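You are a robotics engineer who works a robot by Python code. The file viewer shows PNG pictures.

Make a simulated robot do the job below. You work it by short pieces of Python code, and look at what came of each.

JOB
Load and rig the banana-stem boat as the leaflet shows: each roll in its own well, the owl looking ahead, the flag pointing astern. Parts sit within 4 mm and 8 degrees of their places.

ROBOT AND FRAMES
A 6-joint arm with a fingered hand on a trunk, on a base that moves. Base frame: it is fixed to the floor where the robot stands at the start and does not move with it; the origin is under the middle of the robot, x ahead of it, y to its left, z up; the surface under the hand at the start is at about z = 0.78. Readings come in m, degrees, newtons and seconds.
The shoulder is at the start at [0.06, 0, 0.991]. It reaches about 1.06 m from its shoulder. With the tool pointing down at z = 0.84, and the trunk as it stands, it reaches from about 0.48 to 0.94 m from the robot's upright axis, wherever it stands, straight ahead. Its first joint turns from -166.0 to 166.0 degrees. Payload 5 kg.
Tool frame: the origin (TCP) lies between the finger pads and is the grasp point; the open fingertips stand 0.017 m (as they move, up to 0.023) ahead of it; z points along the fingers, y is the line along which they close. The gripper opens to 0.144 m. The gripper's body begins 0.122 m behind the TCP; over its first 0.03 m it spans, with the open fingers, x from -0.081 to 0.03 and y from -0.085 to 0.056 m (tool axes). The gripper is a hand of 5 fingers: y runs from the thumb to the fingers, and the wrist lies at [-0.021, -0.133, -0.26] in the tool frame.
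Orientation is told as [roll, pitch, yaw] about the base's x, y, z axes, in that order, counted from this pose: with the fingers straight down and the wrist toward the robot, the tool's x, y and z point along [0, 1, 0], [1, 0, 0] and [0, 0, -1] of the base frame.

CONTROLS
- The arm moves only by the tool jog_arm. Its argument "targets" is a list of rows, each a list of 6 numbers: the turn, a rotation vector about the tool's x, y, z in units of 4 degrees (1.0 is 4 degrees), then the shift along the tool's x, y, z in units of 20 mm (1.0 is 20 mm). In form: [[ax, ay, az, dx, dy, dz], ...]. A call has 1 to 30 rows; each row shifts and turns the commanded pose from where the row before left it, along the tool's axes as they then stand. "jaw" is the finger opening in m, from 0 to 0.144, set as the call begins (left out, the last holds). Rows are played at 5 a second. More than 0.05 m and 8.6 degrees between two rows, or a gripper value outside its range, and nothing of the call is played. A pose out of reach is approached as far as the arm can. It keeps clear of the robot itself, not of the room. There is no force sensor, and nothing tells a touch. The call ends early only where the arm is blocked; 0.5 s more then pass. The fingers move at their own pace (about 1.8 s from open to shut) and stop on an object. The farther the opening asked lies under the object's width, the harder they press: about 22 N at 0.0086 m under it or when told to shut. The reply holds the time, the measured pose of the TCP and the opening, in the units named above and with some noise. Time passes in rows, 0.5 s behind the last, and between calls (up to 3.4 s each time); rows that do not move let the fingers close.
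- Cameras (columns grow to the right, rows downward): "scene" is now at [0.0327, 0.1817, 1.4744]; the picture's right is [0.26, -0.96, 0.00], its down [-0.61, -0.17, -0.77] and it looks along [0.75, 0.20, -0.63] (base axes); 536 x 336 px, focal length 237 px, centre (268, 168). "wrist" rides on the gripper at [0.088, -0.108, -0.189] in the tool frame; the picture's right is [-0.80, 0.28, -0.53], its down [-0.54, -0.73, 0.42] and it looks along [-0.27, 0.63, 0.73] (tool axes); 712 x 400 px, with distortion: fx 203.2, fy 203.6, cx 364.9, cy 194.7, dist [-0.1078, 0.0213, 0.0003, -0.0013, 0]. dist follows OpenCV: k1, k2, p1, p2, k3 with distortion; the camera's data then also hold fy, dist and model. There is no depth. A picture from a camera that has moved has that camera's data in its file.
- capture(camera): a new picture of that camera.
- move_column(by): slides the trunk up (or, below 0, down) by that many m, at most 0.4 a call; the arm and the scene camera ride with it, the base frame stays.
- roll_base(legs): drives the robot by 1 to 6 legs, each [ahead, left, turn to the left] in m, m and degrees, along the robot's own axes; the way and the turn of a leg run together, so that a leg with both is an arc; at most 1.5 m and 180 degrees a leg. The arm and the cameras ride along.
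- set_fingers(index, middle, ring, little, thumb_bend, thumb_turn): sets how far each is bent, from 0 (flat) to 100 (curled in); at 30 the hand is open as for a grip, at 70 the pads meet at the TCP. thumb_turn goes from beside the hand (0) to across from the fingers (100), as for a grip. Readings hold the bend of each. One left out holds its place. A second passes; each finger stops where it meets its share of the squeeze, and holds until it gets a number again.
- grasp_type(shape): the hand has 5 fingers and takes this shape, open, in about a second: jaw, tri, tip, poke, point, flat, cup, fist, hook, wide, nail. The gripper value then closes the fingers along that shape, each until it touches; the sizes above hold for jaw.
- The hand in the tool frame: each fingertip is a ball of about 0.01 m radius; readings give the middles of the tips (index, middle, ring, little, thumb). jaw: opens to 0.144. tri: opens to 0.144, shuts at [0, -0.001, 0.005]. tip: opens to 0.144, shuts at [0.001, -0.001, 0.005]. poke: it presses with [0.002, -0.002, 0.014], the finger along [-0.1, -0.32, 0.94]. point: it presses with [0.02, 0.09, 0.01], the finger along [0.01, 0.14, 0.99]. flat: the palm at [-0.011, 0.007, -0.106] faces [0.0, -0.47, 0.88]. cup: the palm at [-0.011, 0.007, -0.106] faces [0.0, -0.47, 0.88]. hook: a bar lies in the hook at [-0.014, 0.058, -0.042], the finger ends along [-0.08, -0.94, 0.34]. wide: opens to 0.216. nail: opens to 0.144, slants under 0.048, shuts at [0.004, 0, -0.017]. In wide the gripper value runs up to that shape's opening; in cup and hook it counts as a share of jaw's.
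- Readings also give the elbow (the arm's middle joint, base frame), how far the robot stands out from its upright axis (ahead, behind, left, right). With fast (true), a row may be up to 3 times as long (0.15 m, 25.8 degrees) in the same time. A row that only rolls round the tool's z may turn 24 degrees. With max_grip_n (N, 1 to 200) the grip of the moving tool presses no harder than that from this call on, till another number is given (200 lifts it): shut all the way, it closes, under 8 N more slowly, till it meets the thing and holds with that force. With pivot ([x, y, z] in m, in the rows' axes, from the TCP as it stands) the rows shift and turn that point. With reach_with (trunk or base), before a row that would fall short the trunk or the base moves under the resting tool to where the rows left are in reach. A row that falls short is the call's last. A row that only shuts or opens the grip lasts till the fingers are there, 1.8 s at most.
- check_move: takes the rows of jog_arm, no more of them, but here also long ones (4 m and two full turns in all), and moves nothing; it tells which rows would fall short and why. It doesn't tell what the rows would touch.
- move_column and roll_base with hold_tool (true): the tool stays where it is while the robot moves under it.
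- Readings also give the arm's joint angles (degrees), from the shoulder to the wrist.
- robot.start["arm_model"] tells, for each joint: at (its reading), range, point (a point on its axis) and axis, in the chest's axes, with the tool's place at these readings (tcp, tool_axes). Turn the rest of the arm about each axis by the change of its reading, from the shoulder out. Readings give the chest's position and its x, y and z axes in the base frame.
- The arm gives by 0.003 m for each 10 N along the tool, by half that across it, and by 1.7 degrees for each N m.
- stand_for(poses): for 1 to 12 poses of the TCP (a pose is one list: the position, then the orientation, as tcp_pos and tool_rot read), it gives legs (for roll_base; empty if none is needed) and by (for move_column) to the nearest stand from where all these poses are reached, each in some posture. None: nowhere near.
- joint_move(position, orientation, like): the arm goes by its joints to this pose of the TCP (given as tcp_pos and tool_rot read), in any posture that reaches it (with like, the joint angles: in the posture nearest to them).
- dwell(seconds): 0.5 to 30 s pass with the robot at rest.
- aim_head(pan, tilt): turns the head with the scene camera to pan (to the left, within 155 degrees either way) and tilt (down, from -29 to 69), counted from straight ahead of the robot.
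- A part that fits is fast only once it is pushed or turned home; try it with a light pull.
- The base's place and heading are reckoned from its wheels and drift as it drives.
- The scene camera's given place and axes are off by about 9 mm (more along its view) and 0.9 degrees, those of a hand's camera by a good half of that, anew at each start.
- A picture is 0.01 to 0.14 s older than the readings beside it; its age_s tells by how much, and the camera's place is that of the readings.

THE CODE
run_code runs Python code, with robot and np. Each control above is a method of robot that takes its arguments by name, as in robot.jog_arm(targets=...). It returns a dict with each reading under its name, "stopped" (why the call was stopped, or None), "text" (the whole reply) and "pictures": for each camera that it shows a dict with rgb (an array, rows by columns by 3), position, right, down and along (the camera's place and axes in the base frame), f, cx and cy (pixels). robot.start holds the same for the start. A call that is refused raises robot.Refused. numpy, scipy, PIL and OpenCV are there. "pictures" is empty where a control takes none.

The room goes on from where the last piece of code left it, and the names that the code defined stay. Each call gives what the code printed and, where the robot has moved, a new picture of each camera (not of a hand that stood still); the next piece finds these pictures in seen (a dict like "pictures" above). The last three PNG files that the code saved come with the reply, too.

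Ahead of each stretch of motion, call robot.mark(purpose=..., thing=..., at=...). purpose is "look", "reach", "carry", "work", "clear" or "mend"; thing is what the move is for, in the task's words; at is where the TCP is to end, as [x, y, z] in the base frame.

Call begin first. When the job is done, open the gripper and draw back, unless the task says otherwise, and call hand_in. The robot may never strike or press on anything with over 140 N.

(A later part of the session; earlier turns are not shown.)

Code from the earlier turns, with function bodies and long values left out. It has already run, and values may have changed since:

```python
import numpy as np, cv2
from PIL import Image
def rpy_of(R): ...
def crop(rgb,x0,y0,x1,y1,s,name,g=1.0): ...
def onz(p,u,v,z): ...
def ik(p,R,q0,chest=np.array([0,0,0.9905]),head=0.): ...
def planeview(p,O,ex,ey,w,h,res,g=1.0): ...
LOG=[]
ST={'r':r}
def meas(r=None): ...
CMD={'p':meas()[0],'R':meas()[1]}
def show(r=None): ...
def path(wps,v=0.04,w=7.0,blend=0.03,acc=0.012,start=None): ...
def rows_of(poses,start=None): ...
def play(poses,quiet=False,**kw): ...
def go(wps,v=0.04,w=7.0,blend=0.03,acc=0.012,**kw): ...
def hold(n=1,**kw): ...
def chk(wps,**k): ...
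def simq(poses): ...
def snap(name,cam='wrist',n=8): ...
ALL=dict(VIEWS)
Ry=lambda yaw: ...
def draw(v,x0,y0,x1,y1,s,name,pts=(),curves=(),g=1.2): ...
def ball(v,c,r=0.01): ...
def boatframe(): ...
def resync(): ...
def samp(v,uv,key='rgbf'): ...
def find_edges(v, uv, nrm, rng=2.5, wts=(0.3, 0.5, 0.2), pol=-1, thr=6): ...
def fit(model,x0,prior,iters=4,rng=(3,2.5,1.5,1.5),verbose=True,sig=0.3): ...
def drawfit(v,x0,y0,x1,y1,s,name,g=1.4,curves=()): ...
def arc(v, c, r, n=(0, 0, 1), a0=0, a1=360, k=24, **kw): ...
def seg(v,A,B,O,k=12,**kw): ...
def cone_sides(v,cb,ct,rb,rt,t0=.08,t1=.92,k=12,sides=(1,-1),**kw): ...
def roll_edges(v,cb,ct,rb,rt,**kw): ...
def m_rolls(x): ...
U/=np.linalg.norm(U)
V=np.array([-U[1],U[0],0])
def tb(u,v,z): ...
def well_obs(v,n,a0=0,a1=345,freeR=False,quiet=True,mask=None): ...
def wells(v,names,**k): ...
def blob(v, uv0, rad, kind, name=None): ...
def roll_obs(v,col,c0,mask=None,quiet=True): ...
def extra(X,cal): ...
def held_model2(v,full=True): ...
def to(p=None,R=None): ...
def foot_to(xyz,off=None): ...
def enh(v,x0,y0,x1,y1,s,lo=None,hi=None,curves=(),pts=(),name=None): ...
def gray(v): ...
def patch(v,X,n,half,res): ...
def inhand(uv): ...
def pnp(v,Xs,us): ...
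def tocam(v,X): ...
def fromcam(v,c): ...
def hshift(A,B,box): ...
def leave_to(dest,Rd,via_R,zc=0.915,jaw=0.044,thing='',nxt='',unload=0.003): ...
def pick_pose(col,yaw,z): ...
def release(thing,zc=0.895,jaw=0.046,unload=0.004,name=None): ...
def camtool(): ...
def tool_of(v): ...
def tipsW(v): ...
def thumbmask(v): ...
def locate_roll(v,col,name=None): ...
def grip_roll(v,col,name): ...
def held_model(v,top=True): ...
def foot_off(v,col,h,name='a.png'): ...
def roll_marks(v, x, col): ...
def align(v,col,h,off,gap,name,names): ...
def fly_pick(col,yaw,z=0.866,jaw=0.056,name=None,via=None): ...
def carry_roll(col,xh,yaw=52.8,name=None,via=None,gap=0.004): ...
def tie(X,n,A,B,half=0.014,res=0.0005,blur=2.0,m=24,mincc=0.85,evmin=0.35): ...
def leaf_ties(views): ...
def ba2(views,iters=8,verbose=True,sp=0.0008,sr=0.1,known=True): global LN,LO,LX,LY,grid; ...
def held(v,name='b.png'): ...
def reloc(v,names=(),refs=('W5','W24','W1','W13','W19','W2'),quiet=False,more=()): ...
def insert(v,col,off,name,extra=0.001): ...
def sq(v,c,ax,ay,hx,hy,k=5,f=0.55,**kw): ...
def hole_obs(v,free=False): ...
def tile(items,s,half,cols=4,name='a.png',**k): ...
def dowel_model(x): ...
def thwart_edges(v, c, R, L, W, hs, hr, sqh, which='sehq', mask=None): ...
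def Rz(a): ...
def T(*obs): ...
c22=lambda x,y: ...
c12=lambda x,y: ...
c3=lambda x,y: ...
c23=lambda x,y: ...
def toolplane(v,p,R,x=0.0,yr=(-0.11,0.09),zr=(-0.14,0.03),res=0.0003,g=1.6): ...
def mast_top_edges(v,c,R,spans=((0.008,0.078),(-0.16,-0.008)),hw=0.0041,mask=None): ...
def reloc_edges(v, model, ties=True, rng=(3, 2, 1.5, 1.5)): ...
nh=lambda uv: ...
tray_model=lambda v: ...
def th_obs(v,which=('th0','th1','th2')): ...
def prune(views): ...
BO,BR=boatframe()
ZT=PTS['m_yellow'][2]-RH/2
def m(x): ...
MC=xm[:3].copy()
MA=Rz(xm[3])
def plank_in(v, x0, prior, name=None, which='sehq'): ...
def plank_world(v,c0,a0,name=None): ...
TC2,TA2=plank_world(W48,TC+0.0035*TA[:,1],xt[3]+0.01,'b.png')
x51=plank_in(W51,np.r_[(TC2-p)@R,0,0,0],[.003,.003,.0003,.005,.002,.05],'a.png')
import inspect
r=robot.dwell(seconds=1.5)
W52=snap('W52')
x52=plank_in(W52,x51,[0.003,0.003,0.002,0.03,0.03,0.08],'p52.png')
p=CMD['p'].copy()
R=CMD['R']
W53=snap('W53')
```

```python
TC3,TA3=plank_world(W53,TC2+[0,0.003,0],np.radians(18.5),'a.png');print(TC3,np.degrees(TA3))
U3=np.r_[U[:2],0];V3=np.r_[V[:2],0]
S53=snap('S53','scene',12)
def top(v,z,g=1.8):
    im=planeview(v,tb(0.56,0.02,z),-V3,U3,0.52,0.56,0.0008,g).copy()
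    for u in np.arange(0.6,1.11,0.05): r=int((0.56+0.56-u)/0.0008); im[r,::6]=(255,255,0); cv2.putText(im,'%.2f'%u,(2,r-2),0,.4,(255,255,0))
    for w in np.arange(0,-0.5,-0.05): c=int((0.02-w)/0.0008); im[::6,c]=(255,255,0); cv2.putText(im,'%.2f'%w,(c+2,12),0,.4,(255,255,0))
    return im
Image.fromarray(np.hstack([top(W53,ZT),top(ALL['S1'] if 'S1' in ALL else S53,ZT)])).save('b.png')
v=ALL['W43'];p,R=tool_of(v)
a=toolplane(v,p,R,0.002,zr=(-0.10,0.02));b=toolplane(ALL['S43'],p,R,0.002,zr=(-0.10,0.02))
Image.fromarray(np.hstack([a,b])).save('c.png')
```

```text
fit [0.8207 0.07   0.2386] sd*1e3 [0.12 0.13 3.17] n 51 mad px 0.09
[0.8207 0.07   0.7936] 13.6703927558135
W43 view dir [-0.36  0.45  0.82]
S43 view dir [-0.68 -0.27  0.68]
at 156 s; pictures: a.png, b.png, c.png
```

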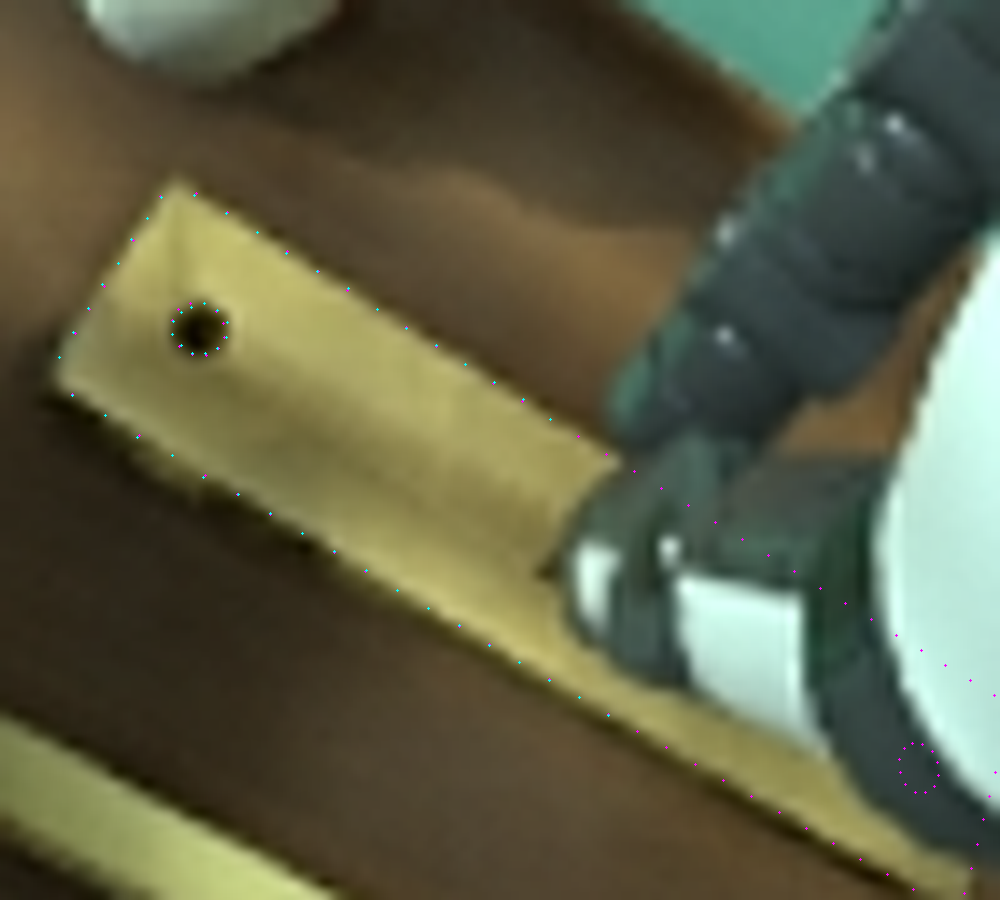

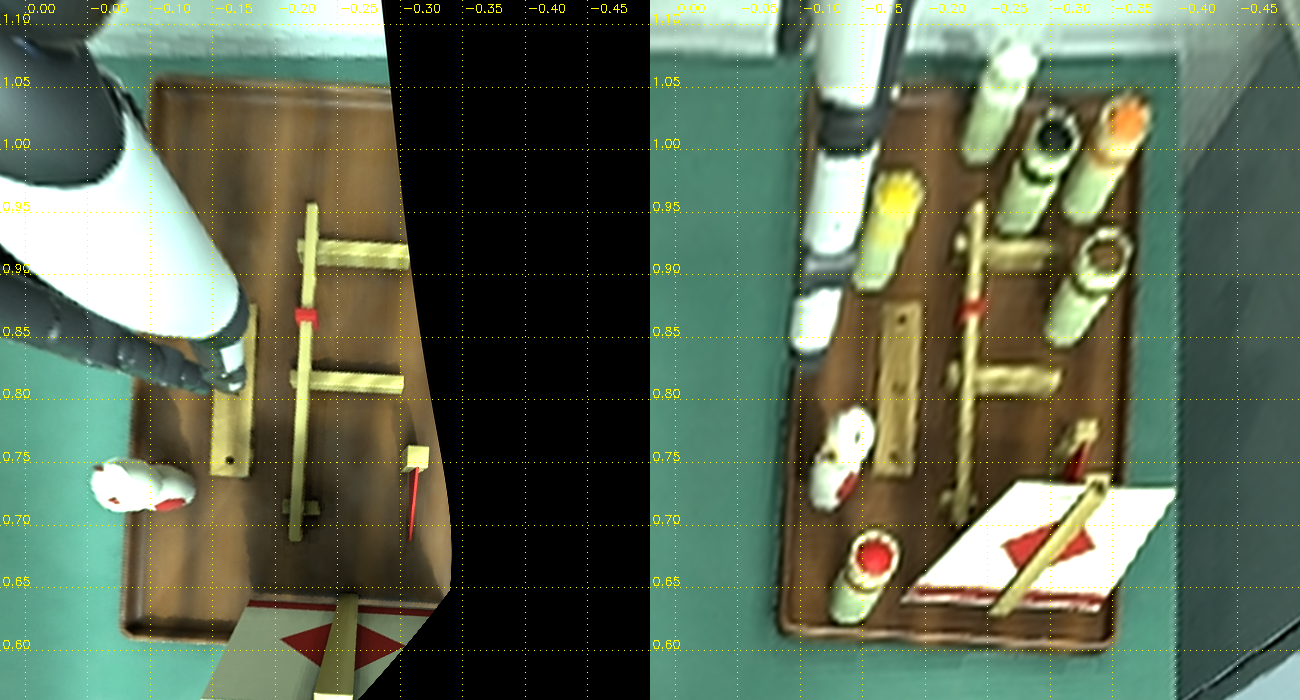

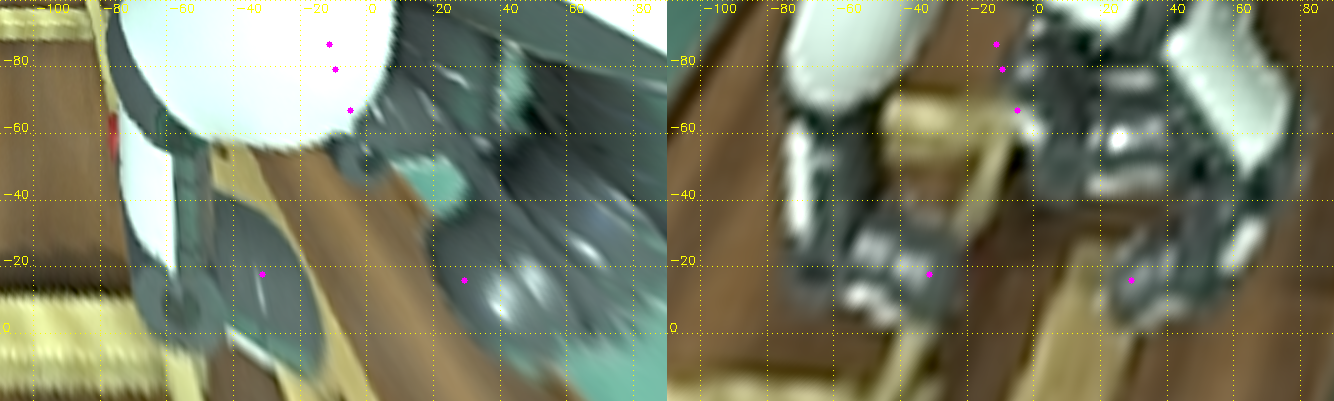

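```python
a3=np.array([np.cos(TA3),np.sin(TA3),0]);b3=np.array([-a3[1],a3[0],0])
R=Ry(103.7);pp=np.r_[(TC3+0.010*a3)[:2],0.8033]-[0.0015,0,0]
pe=pp+0.105*a3-0.002*b3
print(chk([(pp,R),(pe,R),(pe+0.045*a3+[0,0,0.03],R),(pe+0.045*a3-[0,0,0.022],R)]))
robot.mark(purpose="mend",thing="cross-plank (thwart): slide it clear of the mast",at=[float(x) for x in pe])
go([(pp+[0,0,0.012],R,0.008),(pp,R,0.004)],blend=0.006,acc=0.003,jaw=0.04)
W54=snap('W54'); reloc(W54,quiet=True);print(tool_of(W54)[0])
x54=plank_in(W54,np.r_[0.010,0,0.0095,0,0,0],[0.003,0.003,0.002,0.03,0.03,0.08],'p54.png')
```

```text
10 would fall short: row 6, 7 (row 6: the arm is stretched; short by 0.008 m and 0.0 degrees; no clear posture reaches the last pose from here; it does with the base 0.1 m ahead and 0.0 to the left; it does with the tool turned by [7.0, -29.0, 0.0] degrees about the base axes; with reach_with the robot looks for a place from which the rows are in reach)
fingertips at the last pose, as now bent (base frame): [[0.972, 0.113, 0.775], [0.989, 0.103, 0.848], [1.012, 0.103, 0.86], [1.029, 0.106, 0.869], [0.978, 0.095, 0.777]]
None
t 158.2 tcp [0.8296, 0.072, 0.8044] rot [0.2, -0.1, 103.4] w 0.0403 stop None | cmd [0.8289 0.0723 0.8033] [  0.    0.  103.7] 
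 q [21.3, 42.7, 0.0, 75.4, 7.9, 93.3, -149.0] tips [[-0.0003, 0.0302, 0.0061], [-0.0113, -0.005, -0.0673], [-0.0345, -0.01, -0.0791], [-0.0517, -0.0105, -0.0878], [-0.0001, -0.0314, 0.004]] bend [59.0, 93.0, 95.0, 96.0, 59.0, 100.0] chest [0.1778, -0.0133, 0.9906]
[0.8319 0.0728 0.8033]
W54 plank in tool [11.7  -0.03  9.31] [ 0.23  0.33 -0.82] sd [0.14 0.42 0.8 ] [0.64 1.04 0.57]
at 158 s; pictures: scene, wrist, p54.png
```

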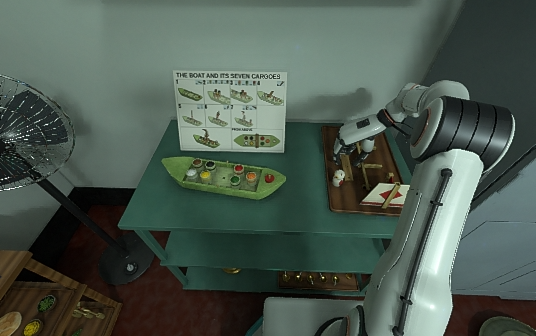

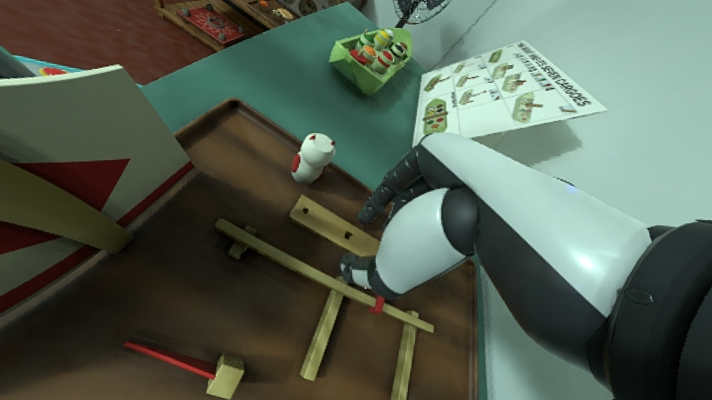

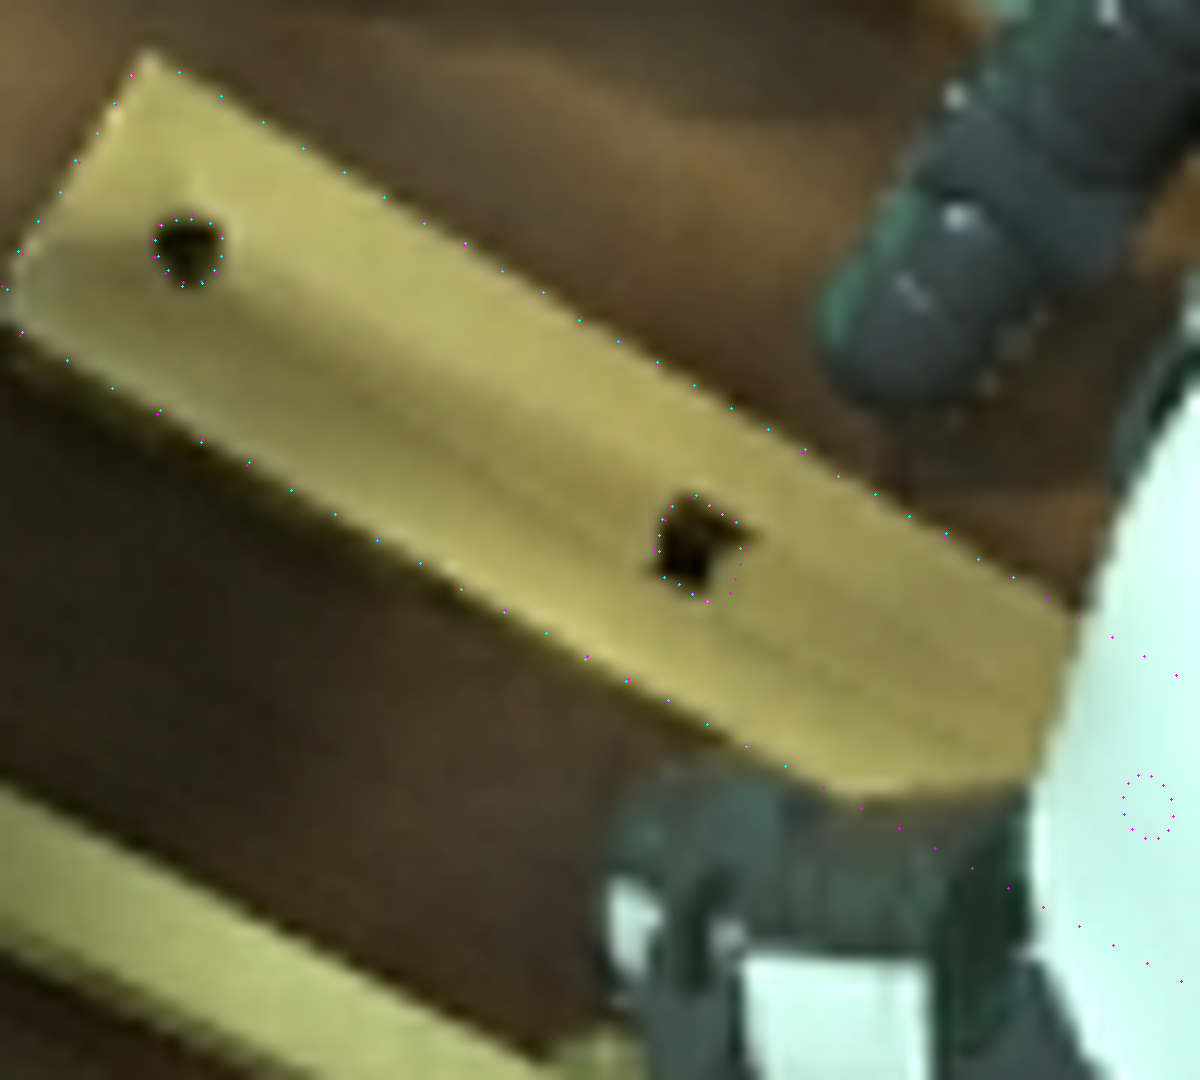

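```python
def top2(v,z,g=2.2,u0=0.78,u1=1.08,v0=-0.08,v1=-0.32,res=0.0005):
    im=planeview(v,tb(u0,v0,z),-V3,U3,v0-v1,u1-u0,res,g).copy()
    for u in np.arange(0.6,1.11,0.02):
        if u0<u<u1: r=int((u1-u)/res); im[r,::8]=(255,255,0); cv2.putText(im,'%.2f'%u,(2,r-2),0,.35,(255,255,0))
    for w in np.arange(0,-0.5,-0.02):
        if v1<w<v0-1e-6: c=int((v0-w)/res); im[::8,c]=(255,255,0); cv2.putText(im,'%.2f'%w,(c-15,12),0,.35,(255,255,0))
    c=v['position'];print(v['name'],'cam uvz',round(c@U3,3),round(c@V3,3),round(c[2],3))
    return im
Image.fromarray(np.hstack([top2(ALL[k],ZT) for k in ('W53','W43','W38')])).save('b.png')
Image.fromarray(np.hstack([top2(ALL[k],ZT) for k in ('S53','S38','W0')])).save('c.png')
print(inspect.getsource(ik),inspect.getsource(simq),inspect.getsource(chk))
print('foot',(MC+0.085*np.array([np.cos(MA),np.sin(MA),0]))@np.c_[U3,V3] if MA<1 else MA)
```

```text
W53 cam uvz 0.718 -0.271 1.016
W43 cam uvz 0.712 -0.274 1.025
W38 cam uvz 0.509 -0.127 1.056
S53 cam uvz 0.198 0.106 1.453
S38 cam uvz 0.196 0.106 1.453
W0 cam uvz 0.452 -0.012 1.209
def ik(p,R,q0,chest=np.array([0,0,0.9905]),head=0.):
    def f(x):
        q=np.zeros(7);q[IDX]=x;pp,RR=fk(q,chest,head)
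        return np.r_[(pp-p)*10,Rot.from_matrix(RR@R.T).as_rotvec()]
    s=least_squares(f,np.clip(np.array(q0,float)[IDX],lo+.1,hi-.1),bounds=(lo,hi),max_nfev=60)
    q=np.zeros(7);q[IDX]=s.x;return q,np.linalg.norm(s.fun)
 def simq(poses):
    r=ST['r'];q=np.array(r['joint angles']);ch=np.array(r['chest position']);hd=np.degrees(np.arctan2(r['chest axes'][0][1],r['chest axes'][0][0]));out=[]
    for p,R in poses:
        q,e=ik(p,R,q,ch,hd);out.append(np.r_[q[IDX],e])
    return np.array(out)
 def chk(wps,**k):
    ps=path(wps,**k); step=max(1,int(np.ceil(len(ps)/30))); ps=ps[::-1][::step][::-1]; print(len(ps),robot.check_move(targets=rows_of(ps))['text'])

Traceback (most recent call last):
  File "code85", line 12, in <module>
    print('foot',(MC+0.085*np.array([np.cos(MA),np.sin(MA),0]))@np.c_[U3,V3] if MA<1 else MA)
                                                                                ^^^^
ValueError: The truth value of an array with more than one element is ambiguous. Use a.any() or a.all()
at 158 s; pictures: b.png, c.png
```

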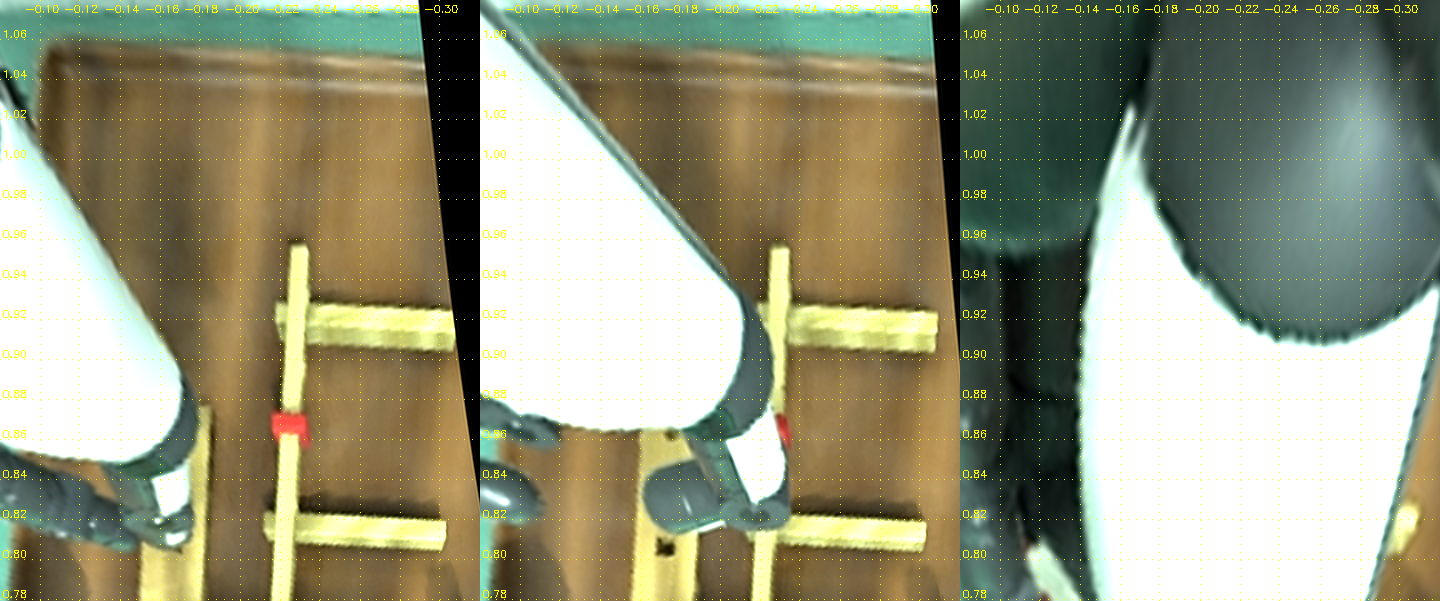

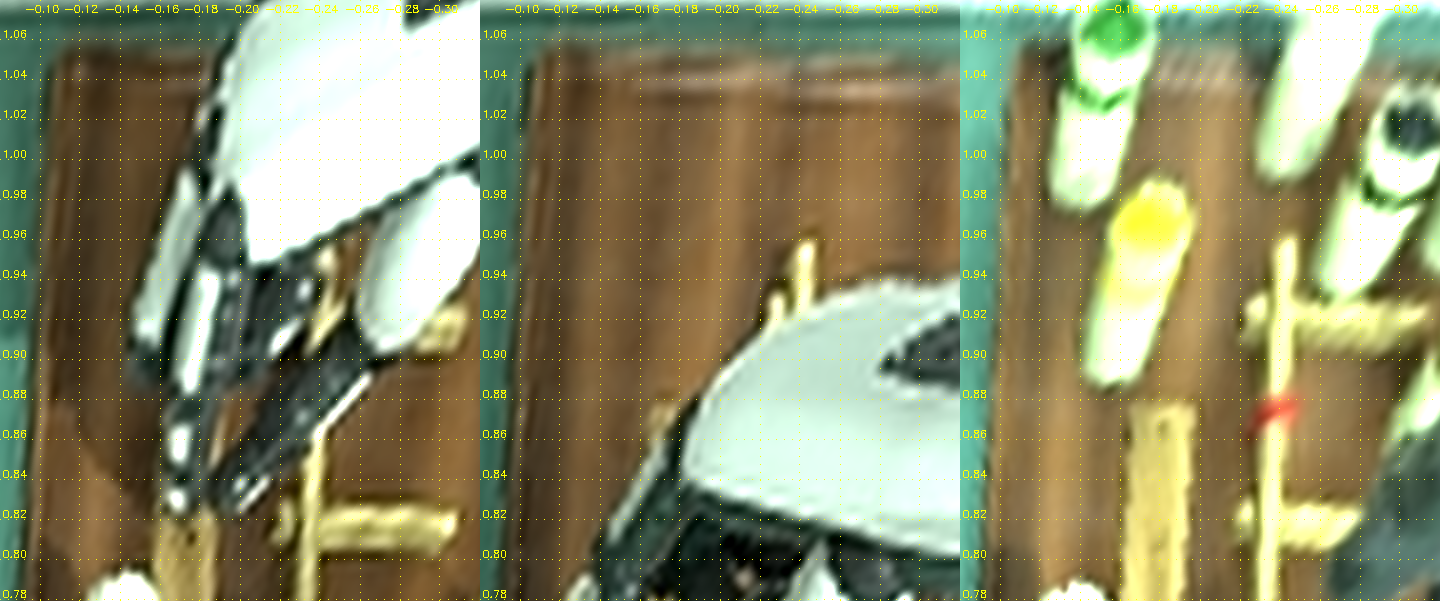

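```python
print(MA,MC@U3,MC@V3)
L=[]
for k,v in ALL.items():
    if v.get('cam')=='wrist' or k[0]=='W':
        c=v['position']
        if c@V3<0.08: L.append(k);print(k,round(c@U3,3),round(c@V3,3),round(c[2],3),end=' | ')
def strip(v,u0,u1,v0,v1,res=0.0004,g=2.2):
    im=planeview(v,tb(u0,v0,ZT),-V3,U3,v0-v1,u1-u0,res,g).copy()
    for w in np.arange(0,-0.5,-0.01):
        if v1<w<v0-1e-6: c=int((v0-w)/res); im[::10,c]=(255,255,0); cv2.putText(im,'%d'%round(-w*100),(c-6,12),0,.3,(255,255,0))
    c=v['position'];cv2.putText(im,'%s %.2f'%(v['name'],(-0.1-c@V3)/(c[2]-ZT)),(2,30),0,.4,(255,0,255));return im
sel=[k for k in L if 'rgbf' in ALL[k]]
ims=[strip(ALL[k],0.60,1.07,-0.065,-0.135,0.0006) for k in sel]
n=12
for j,nm in enumerate(('a.png','b.png','c.png')):
    if ims[j*n:(j+1)*n]: Image.fromarray(np.hstack(ims[j*n:(j+1)*n])).save(nm)
```

```text
[[ 0.9722 -0.2339  0.    ]
 [ 0.2339  0.9722  0.    ]
 [ 0.      0.      1.    ]] 0.8540968436754869 -0.2288199292341569
W0 0.452 -0.012 1.209 | W1 0.6 0.051 1.21 | W2 0.793 -0.073 1.114 | W3 0.793 -0.075 1.026 | W4 0.793 -0.074 1.026 | W11 0.892 -0.155 1.055 | W12 0.889 -0.151 1.026 | W17 0.92 -0.139 1.053 | W18 0.924 -0.139 1.025 | W22 0.786 -0.199 1.055 | W23 0.785 -0.199 1.026 | W28 0.886 -0.215 1.053 | W29 0.886 -0.215 1.026 | W33 0.89 -0.057 1.053 | W34 0.888 -0.057 1.026 | W38 0.509 -0.127 1.056 | W39 0.506 -0.128 1.024 | W43 0.712 -0.274 1.025 | W44 0.713 -0.271 0.994 | W45 0.713 -0.272 0.99 | W46 0.712 -0.272 0.99 | W47 0.712 -0.272 0.991 | W48 0.712 -0.273 1.006 | W49 0.717 -0.279 0.987 | W50 0.717 -0.27 0.991 | W51 0.717 -0.27 0.991 | W52 0.717 -0.271 0.99 | W53 0.718 -0.271 1.016 | W54 0.728 -0.269 0.991 |
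at 158 s; pictures: a.png, b.png, c.png
```

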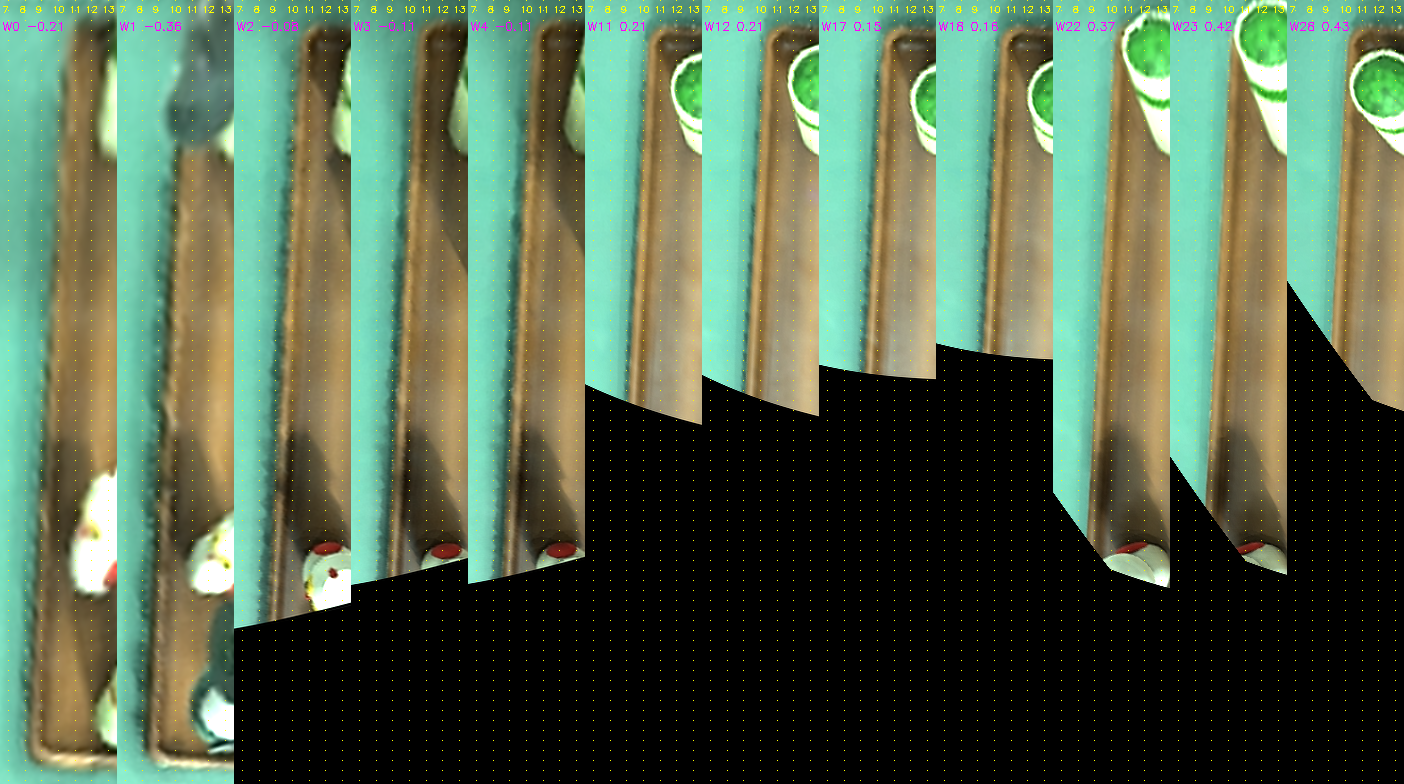

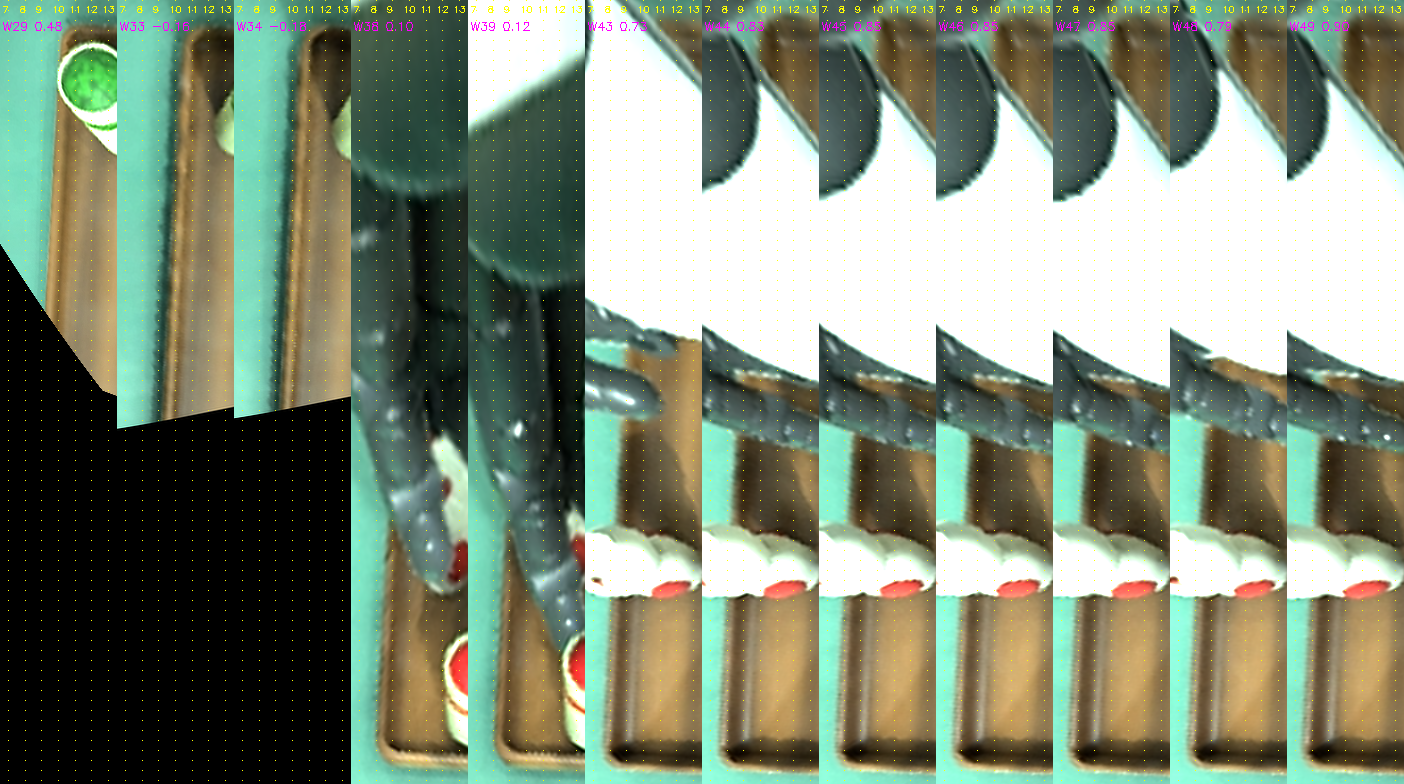

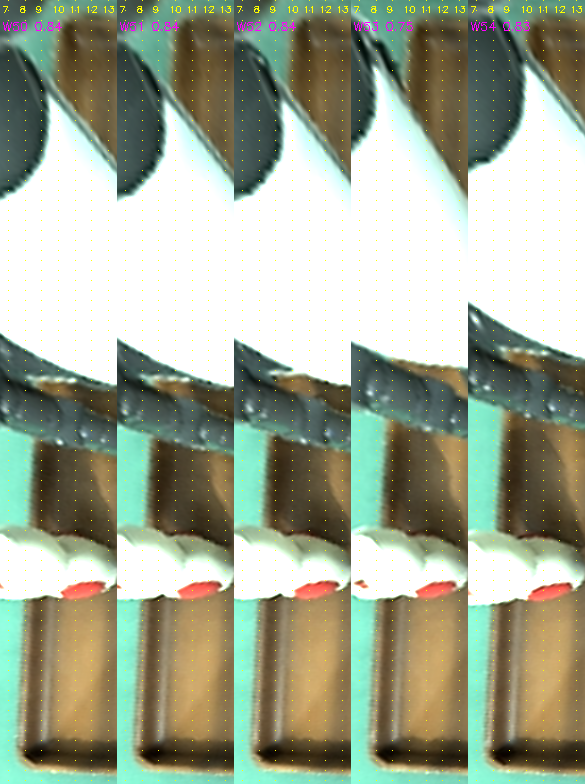

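```python
off=np.r_[(tool_of(W54)[0]-CMD['p'])[:2],0]
z=CMD['p'][2];Ra=lambda a:Ry(106.7-a)
wps=[(tb(0.87,-0.166,z)-off,Ra(9)),(tb(0.92,-0.171,z)-off,Ra(30)),(tb(0.962,-0.193,z)-off,Ra(54))]
ps=path(wps,v=0.011,w=5,blend=0.03,acc=0.003);print(len(ps));print(simq(ps)[::3].round(1))
print(robot.check_move(targets=rows_of(ps))['text'])
if 'short' not in robot.check_move(targets=rows_of(ps))['text'].split('\n')[0] or True:
    pass
```

```text
17
[[  21.1   43.1   75.     8.    92.9 -148.7    0. ]
 [  20.4   46.1   69.9    9.    92.6 -144.6    0. ]
 [  19.9   48.6   65.5   12.    89.1 -136.2    0. ]
 [  19.7   48.9   65.1   17.7   79.6 -122.8    0. ]
 [  19.4   48.1   66.3   22.6   68.5 -108.2    0. ]
 [  19.    47.5   67.4   24.8   59.1  -95.2    0. ]]
every row is in reach
fingertips at the last pose, as now bent (base frame): [[0.993, 0.114, 0.797], [0.981, 0.079, 0.87], [0.997, 0.061, 0.882], [1.009, 0.051, 0.891], [0.956, 0.066, 0.799]]
at 158 s; pictures: scene, wrist
```

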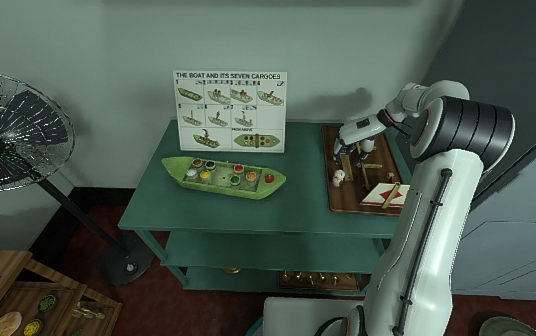

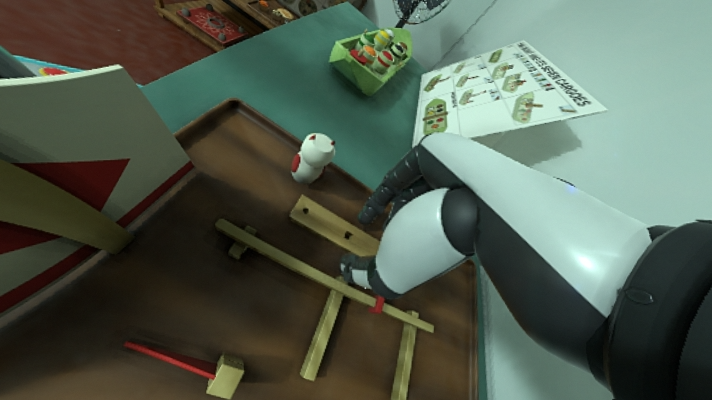

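```python
wps=[(tb(0.87,-0.168,z)-off,Ra(8)),(tb(0.915,-0.174,z)-off,Ra(22)),(tb(0.950,-0.189,z)-off,Ra(37))]
robot.mark(purpose="mend",thing="cross-plank (thwart): slide it clear of the mast",at=[float(x) for x in wps[-1][0]])
hold(5,jaw=0.0,max_grip_n=3)
if 0.02<ST['r']['grip_width']<0.031:
    go(wps,v=0.011,w=5,blend=0.03,acc=0.003)
W55=snap('W55'); reloc(W55,quiet=True);print(tool_of(W55)[0],rpy_of(tool_of(W55)[1]))
x55=plank_in(W55,x54,[0.003,0.003,0.002,0.03,0.03,0.1],'p55.png')
```

```text
t 160.2 tcp [0.8307, 0.0731, 0.8059] rot [0.1, -0.1, 103.4] w 0.0198 stop None | cmd [0.8289 0.0723 0.8033] [  0.    0.  103.7] 
 q [21.3, 42.6, 0.0, 75.4, 7.8, 93.4, -149.0] tips [[-0.0001, 0.0202, 0.006], [-0.012, -0.0046, -0.0749], [-0.0348, -0.0085, -0.0864], [-0.0522, -0.0094, -0.0938], [-0.0003, -0.0213, 0.0044]] bend [63.0, 97.0, 98.0, 99.0, 64.0, 100.0] chest [0.1776, -0.0133, 0.9906]
[0.8321 0.0729 0.8047] [  0.0506  -0.0999 103.397 ]
W55 plank in tool [11.78  0.69 10.82] [ 0.61  0.69 -1.42] sd [0.14 0.39 0.73] [0.7  1.11 0.62]
at 160 s; pictures: scene, wrist, p55.png
```

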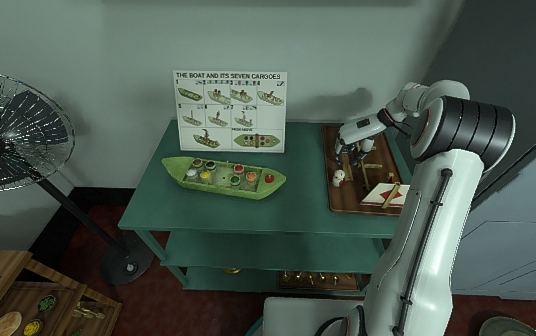

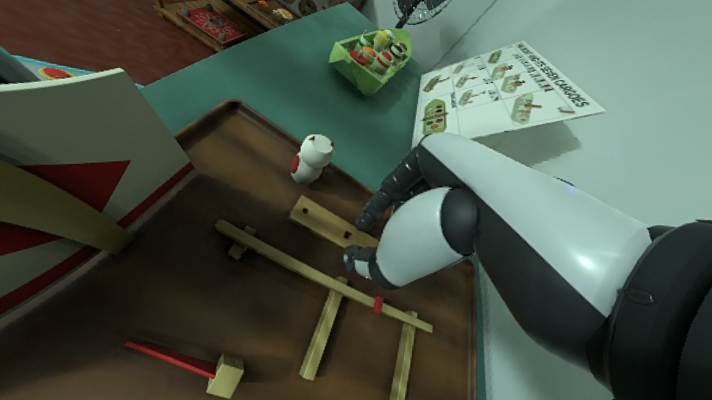

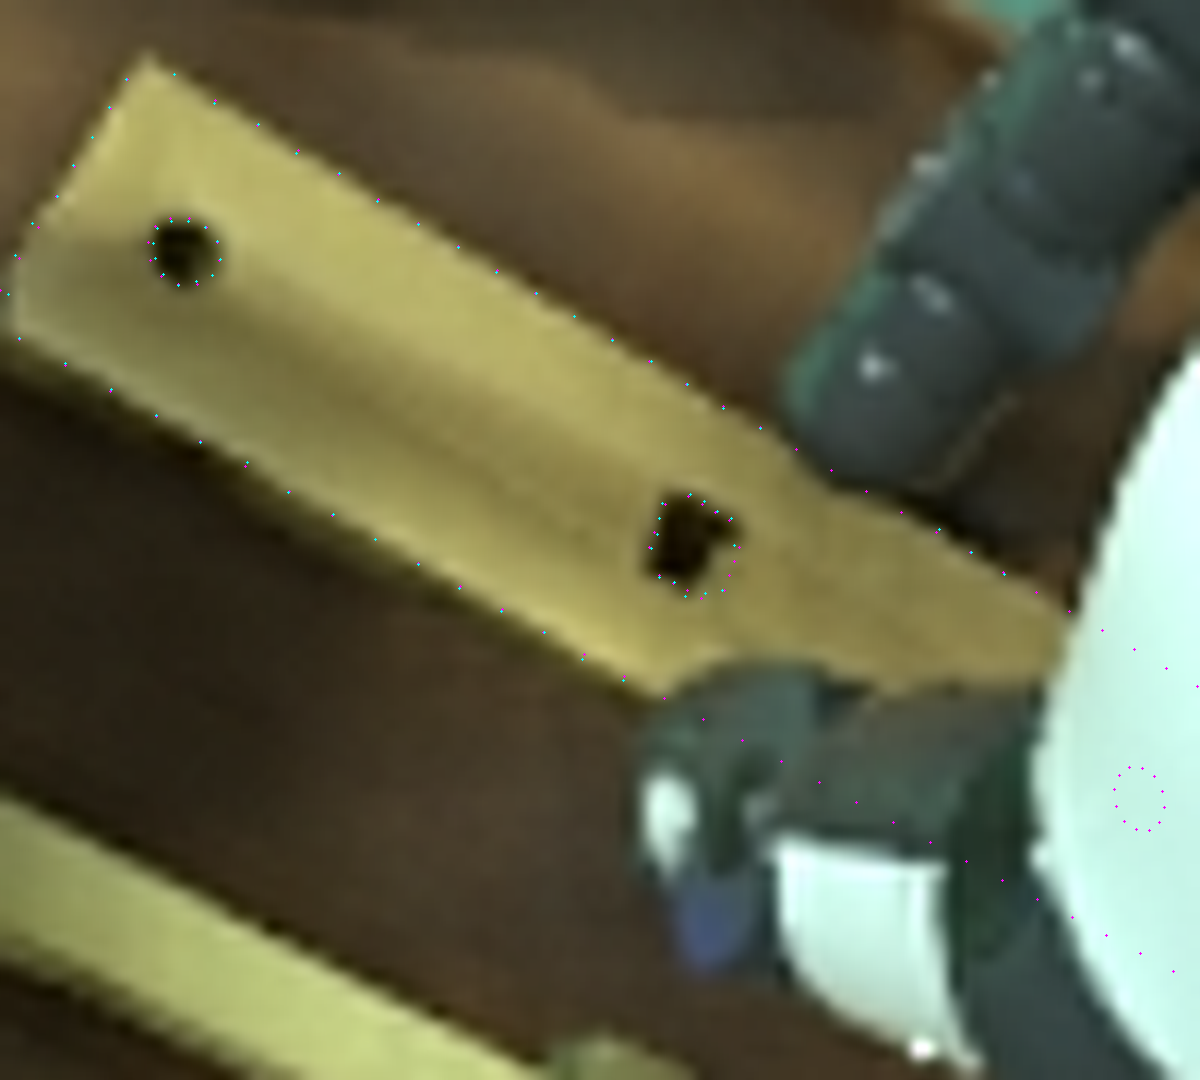

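```python
z=0.8025
go([(tb(0.87,-0.168,z)-off,Ra(8))],v=0.011,w=5,acc=0.003)
W56=snap('W56'); reloc(W56,quiet=True);print(tool_of(W56)[0],rpy_of(tool_of(W56)[1]))
x56=plank_in(W56,x55,[0.003,0.003,0.002,0.03,0.03,0.1],'p55.png')
```

```text
t 162.1 tcp [0.88, 0.0876, 0.8059] rot [0.5, 0.0, 98.8] w 0.0197 stop None | cmd [0.8786 0.0892 0.8025] [ 0.   0.  98.7] 
 q [19.9, 49.8, 0.0, 62.9, 7.9, 95.1, -141.9] tips [[0.0012, 0.0197, 0.0064], [-0.012, -0.0046, -0.0749], [-0.0348, -0.0085, -0.0864], [-0.0522, -0.0094, -0.0938], [-0.0003, -0.0213, 0.0044]] bend [64.0, 97.0, 98.0, 99.0, 64.0, 100.0] chest [0.1777, -0.0133, 0.9906]
[0.8816 0.0881 0.8048] [ 0.3941 -0.0498 98.8318]
W56 plank in tool [13.43 -0.34 11.02] [-0.11 -2.22 -0.82] sd [0.12 0.37 0.71] [0.69 1.3  0.68]
at 162 s; pictures: scene, wrist, p55.png
```

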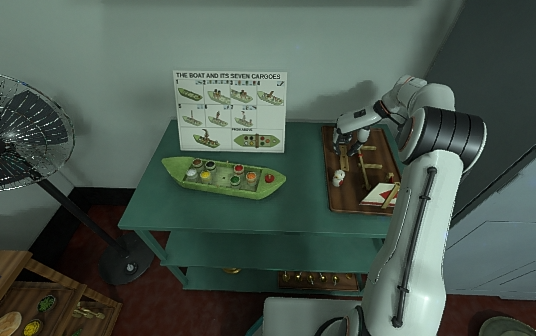

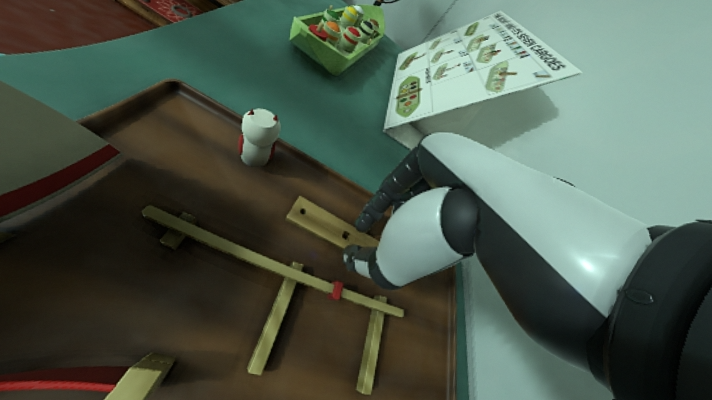

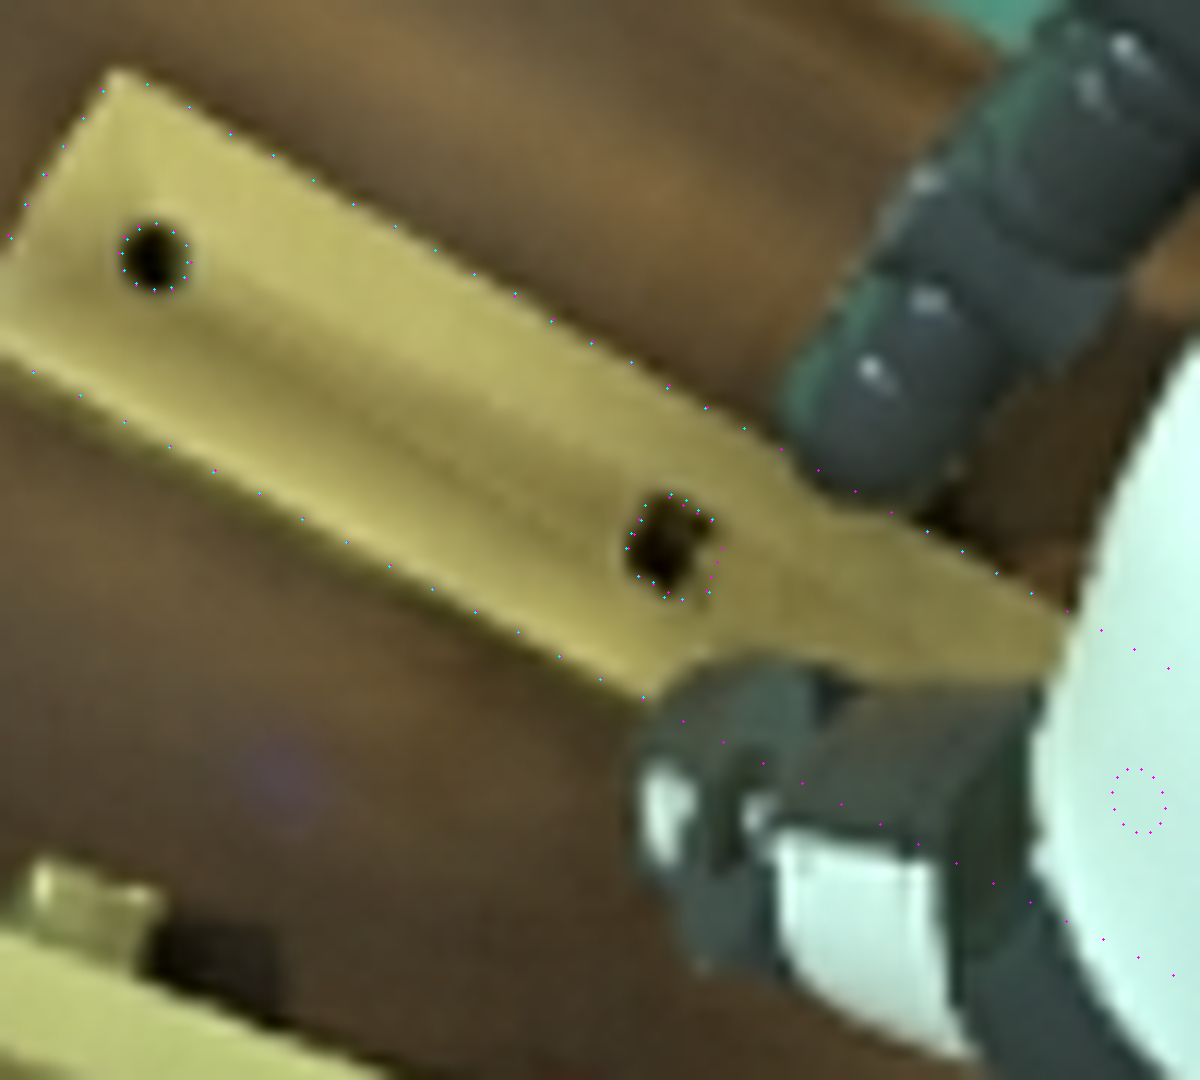

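```python
go([(tb(0.915,-0.174,z)-off,Ra(22)),(tb(0.952,-0.189,z)-off,Ra(36))],v=0.011,w=5,blend=0.03,acc=0.003)
W57=snap('W57'); reloc(W57,quiet=True);print(tool_of(W57)[0],rpy_of(tool_of(W57)[1]))
x57=plank_in(W57,x56,[0.003,0.003,0.002,0.03,0.03,0.1],'p55.png')
Image.fromarray(top2(W57,0.806)).save('b.png')
```

```text
t 164.6 tcp [0.9627, 0.091, 0.8069] rot [0.4, -0.2, 70.8] w 0.0198 stop None | cmd [0.9631 0.0926 0.8025] [ 0.   0.  70.7] 
 q [20.1, 53.4, 0.0, 56.6, 18.5, 76.9, -112.0] tips [[0.0008, 0.0191, 0.0057], [-0.012, -0.0046, -0.0749], [-0.0348, -0.0085, -0.0864], [-0.0522, -0.0094, -0.0938], [-0.0003, -0.0213, 0.0044]] bend [65.0, 97.0, 98.0, 99.0, 64.0, 100.0] chest [0.1776, -0.0133, 0.9906]
[0.964  0.0907 0.8055] [ 0.2505 -0.3609 70.8185]
W57 plank in tool [16.31 -2.94 10.81] [ 2.19 -2.51  5.04] sd [0.25 0.47 0.86] [1.81 1.6  0.89]
W57 cam uvz 0.821 -0.227 0.993
at 165 s; pictures: scene, wrist, p55.png, b.png
```

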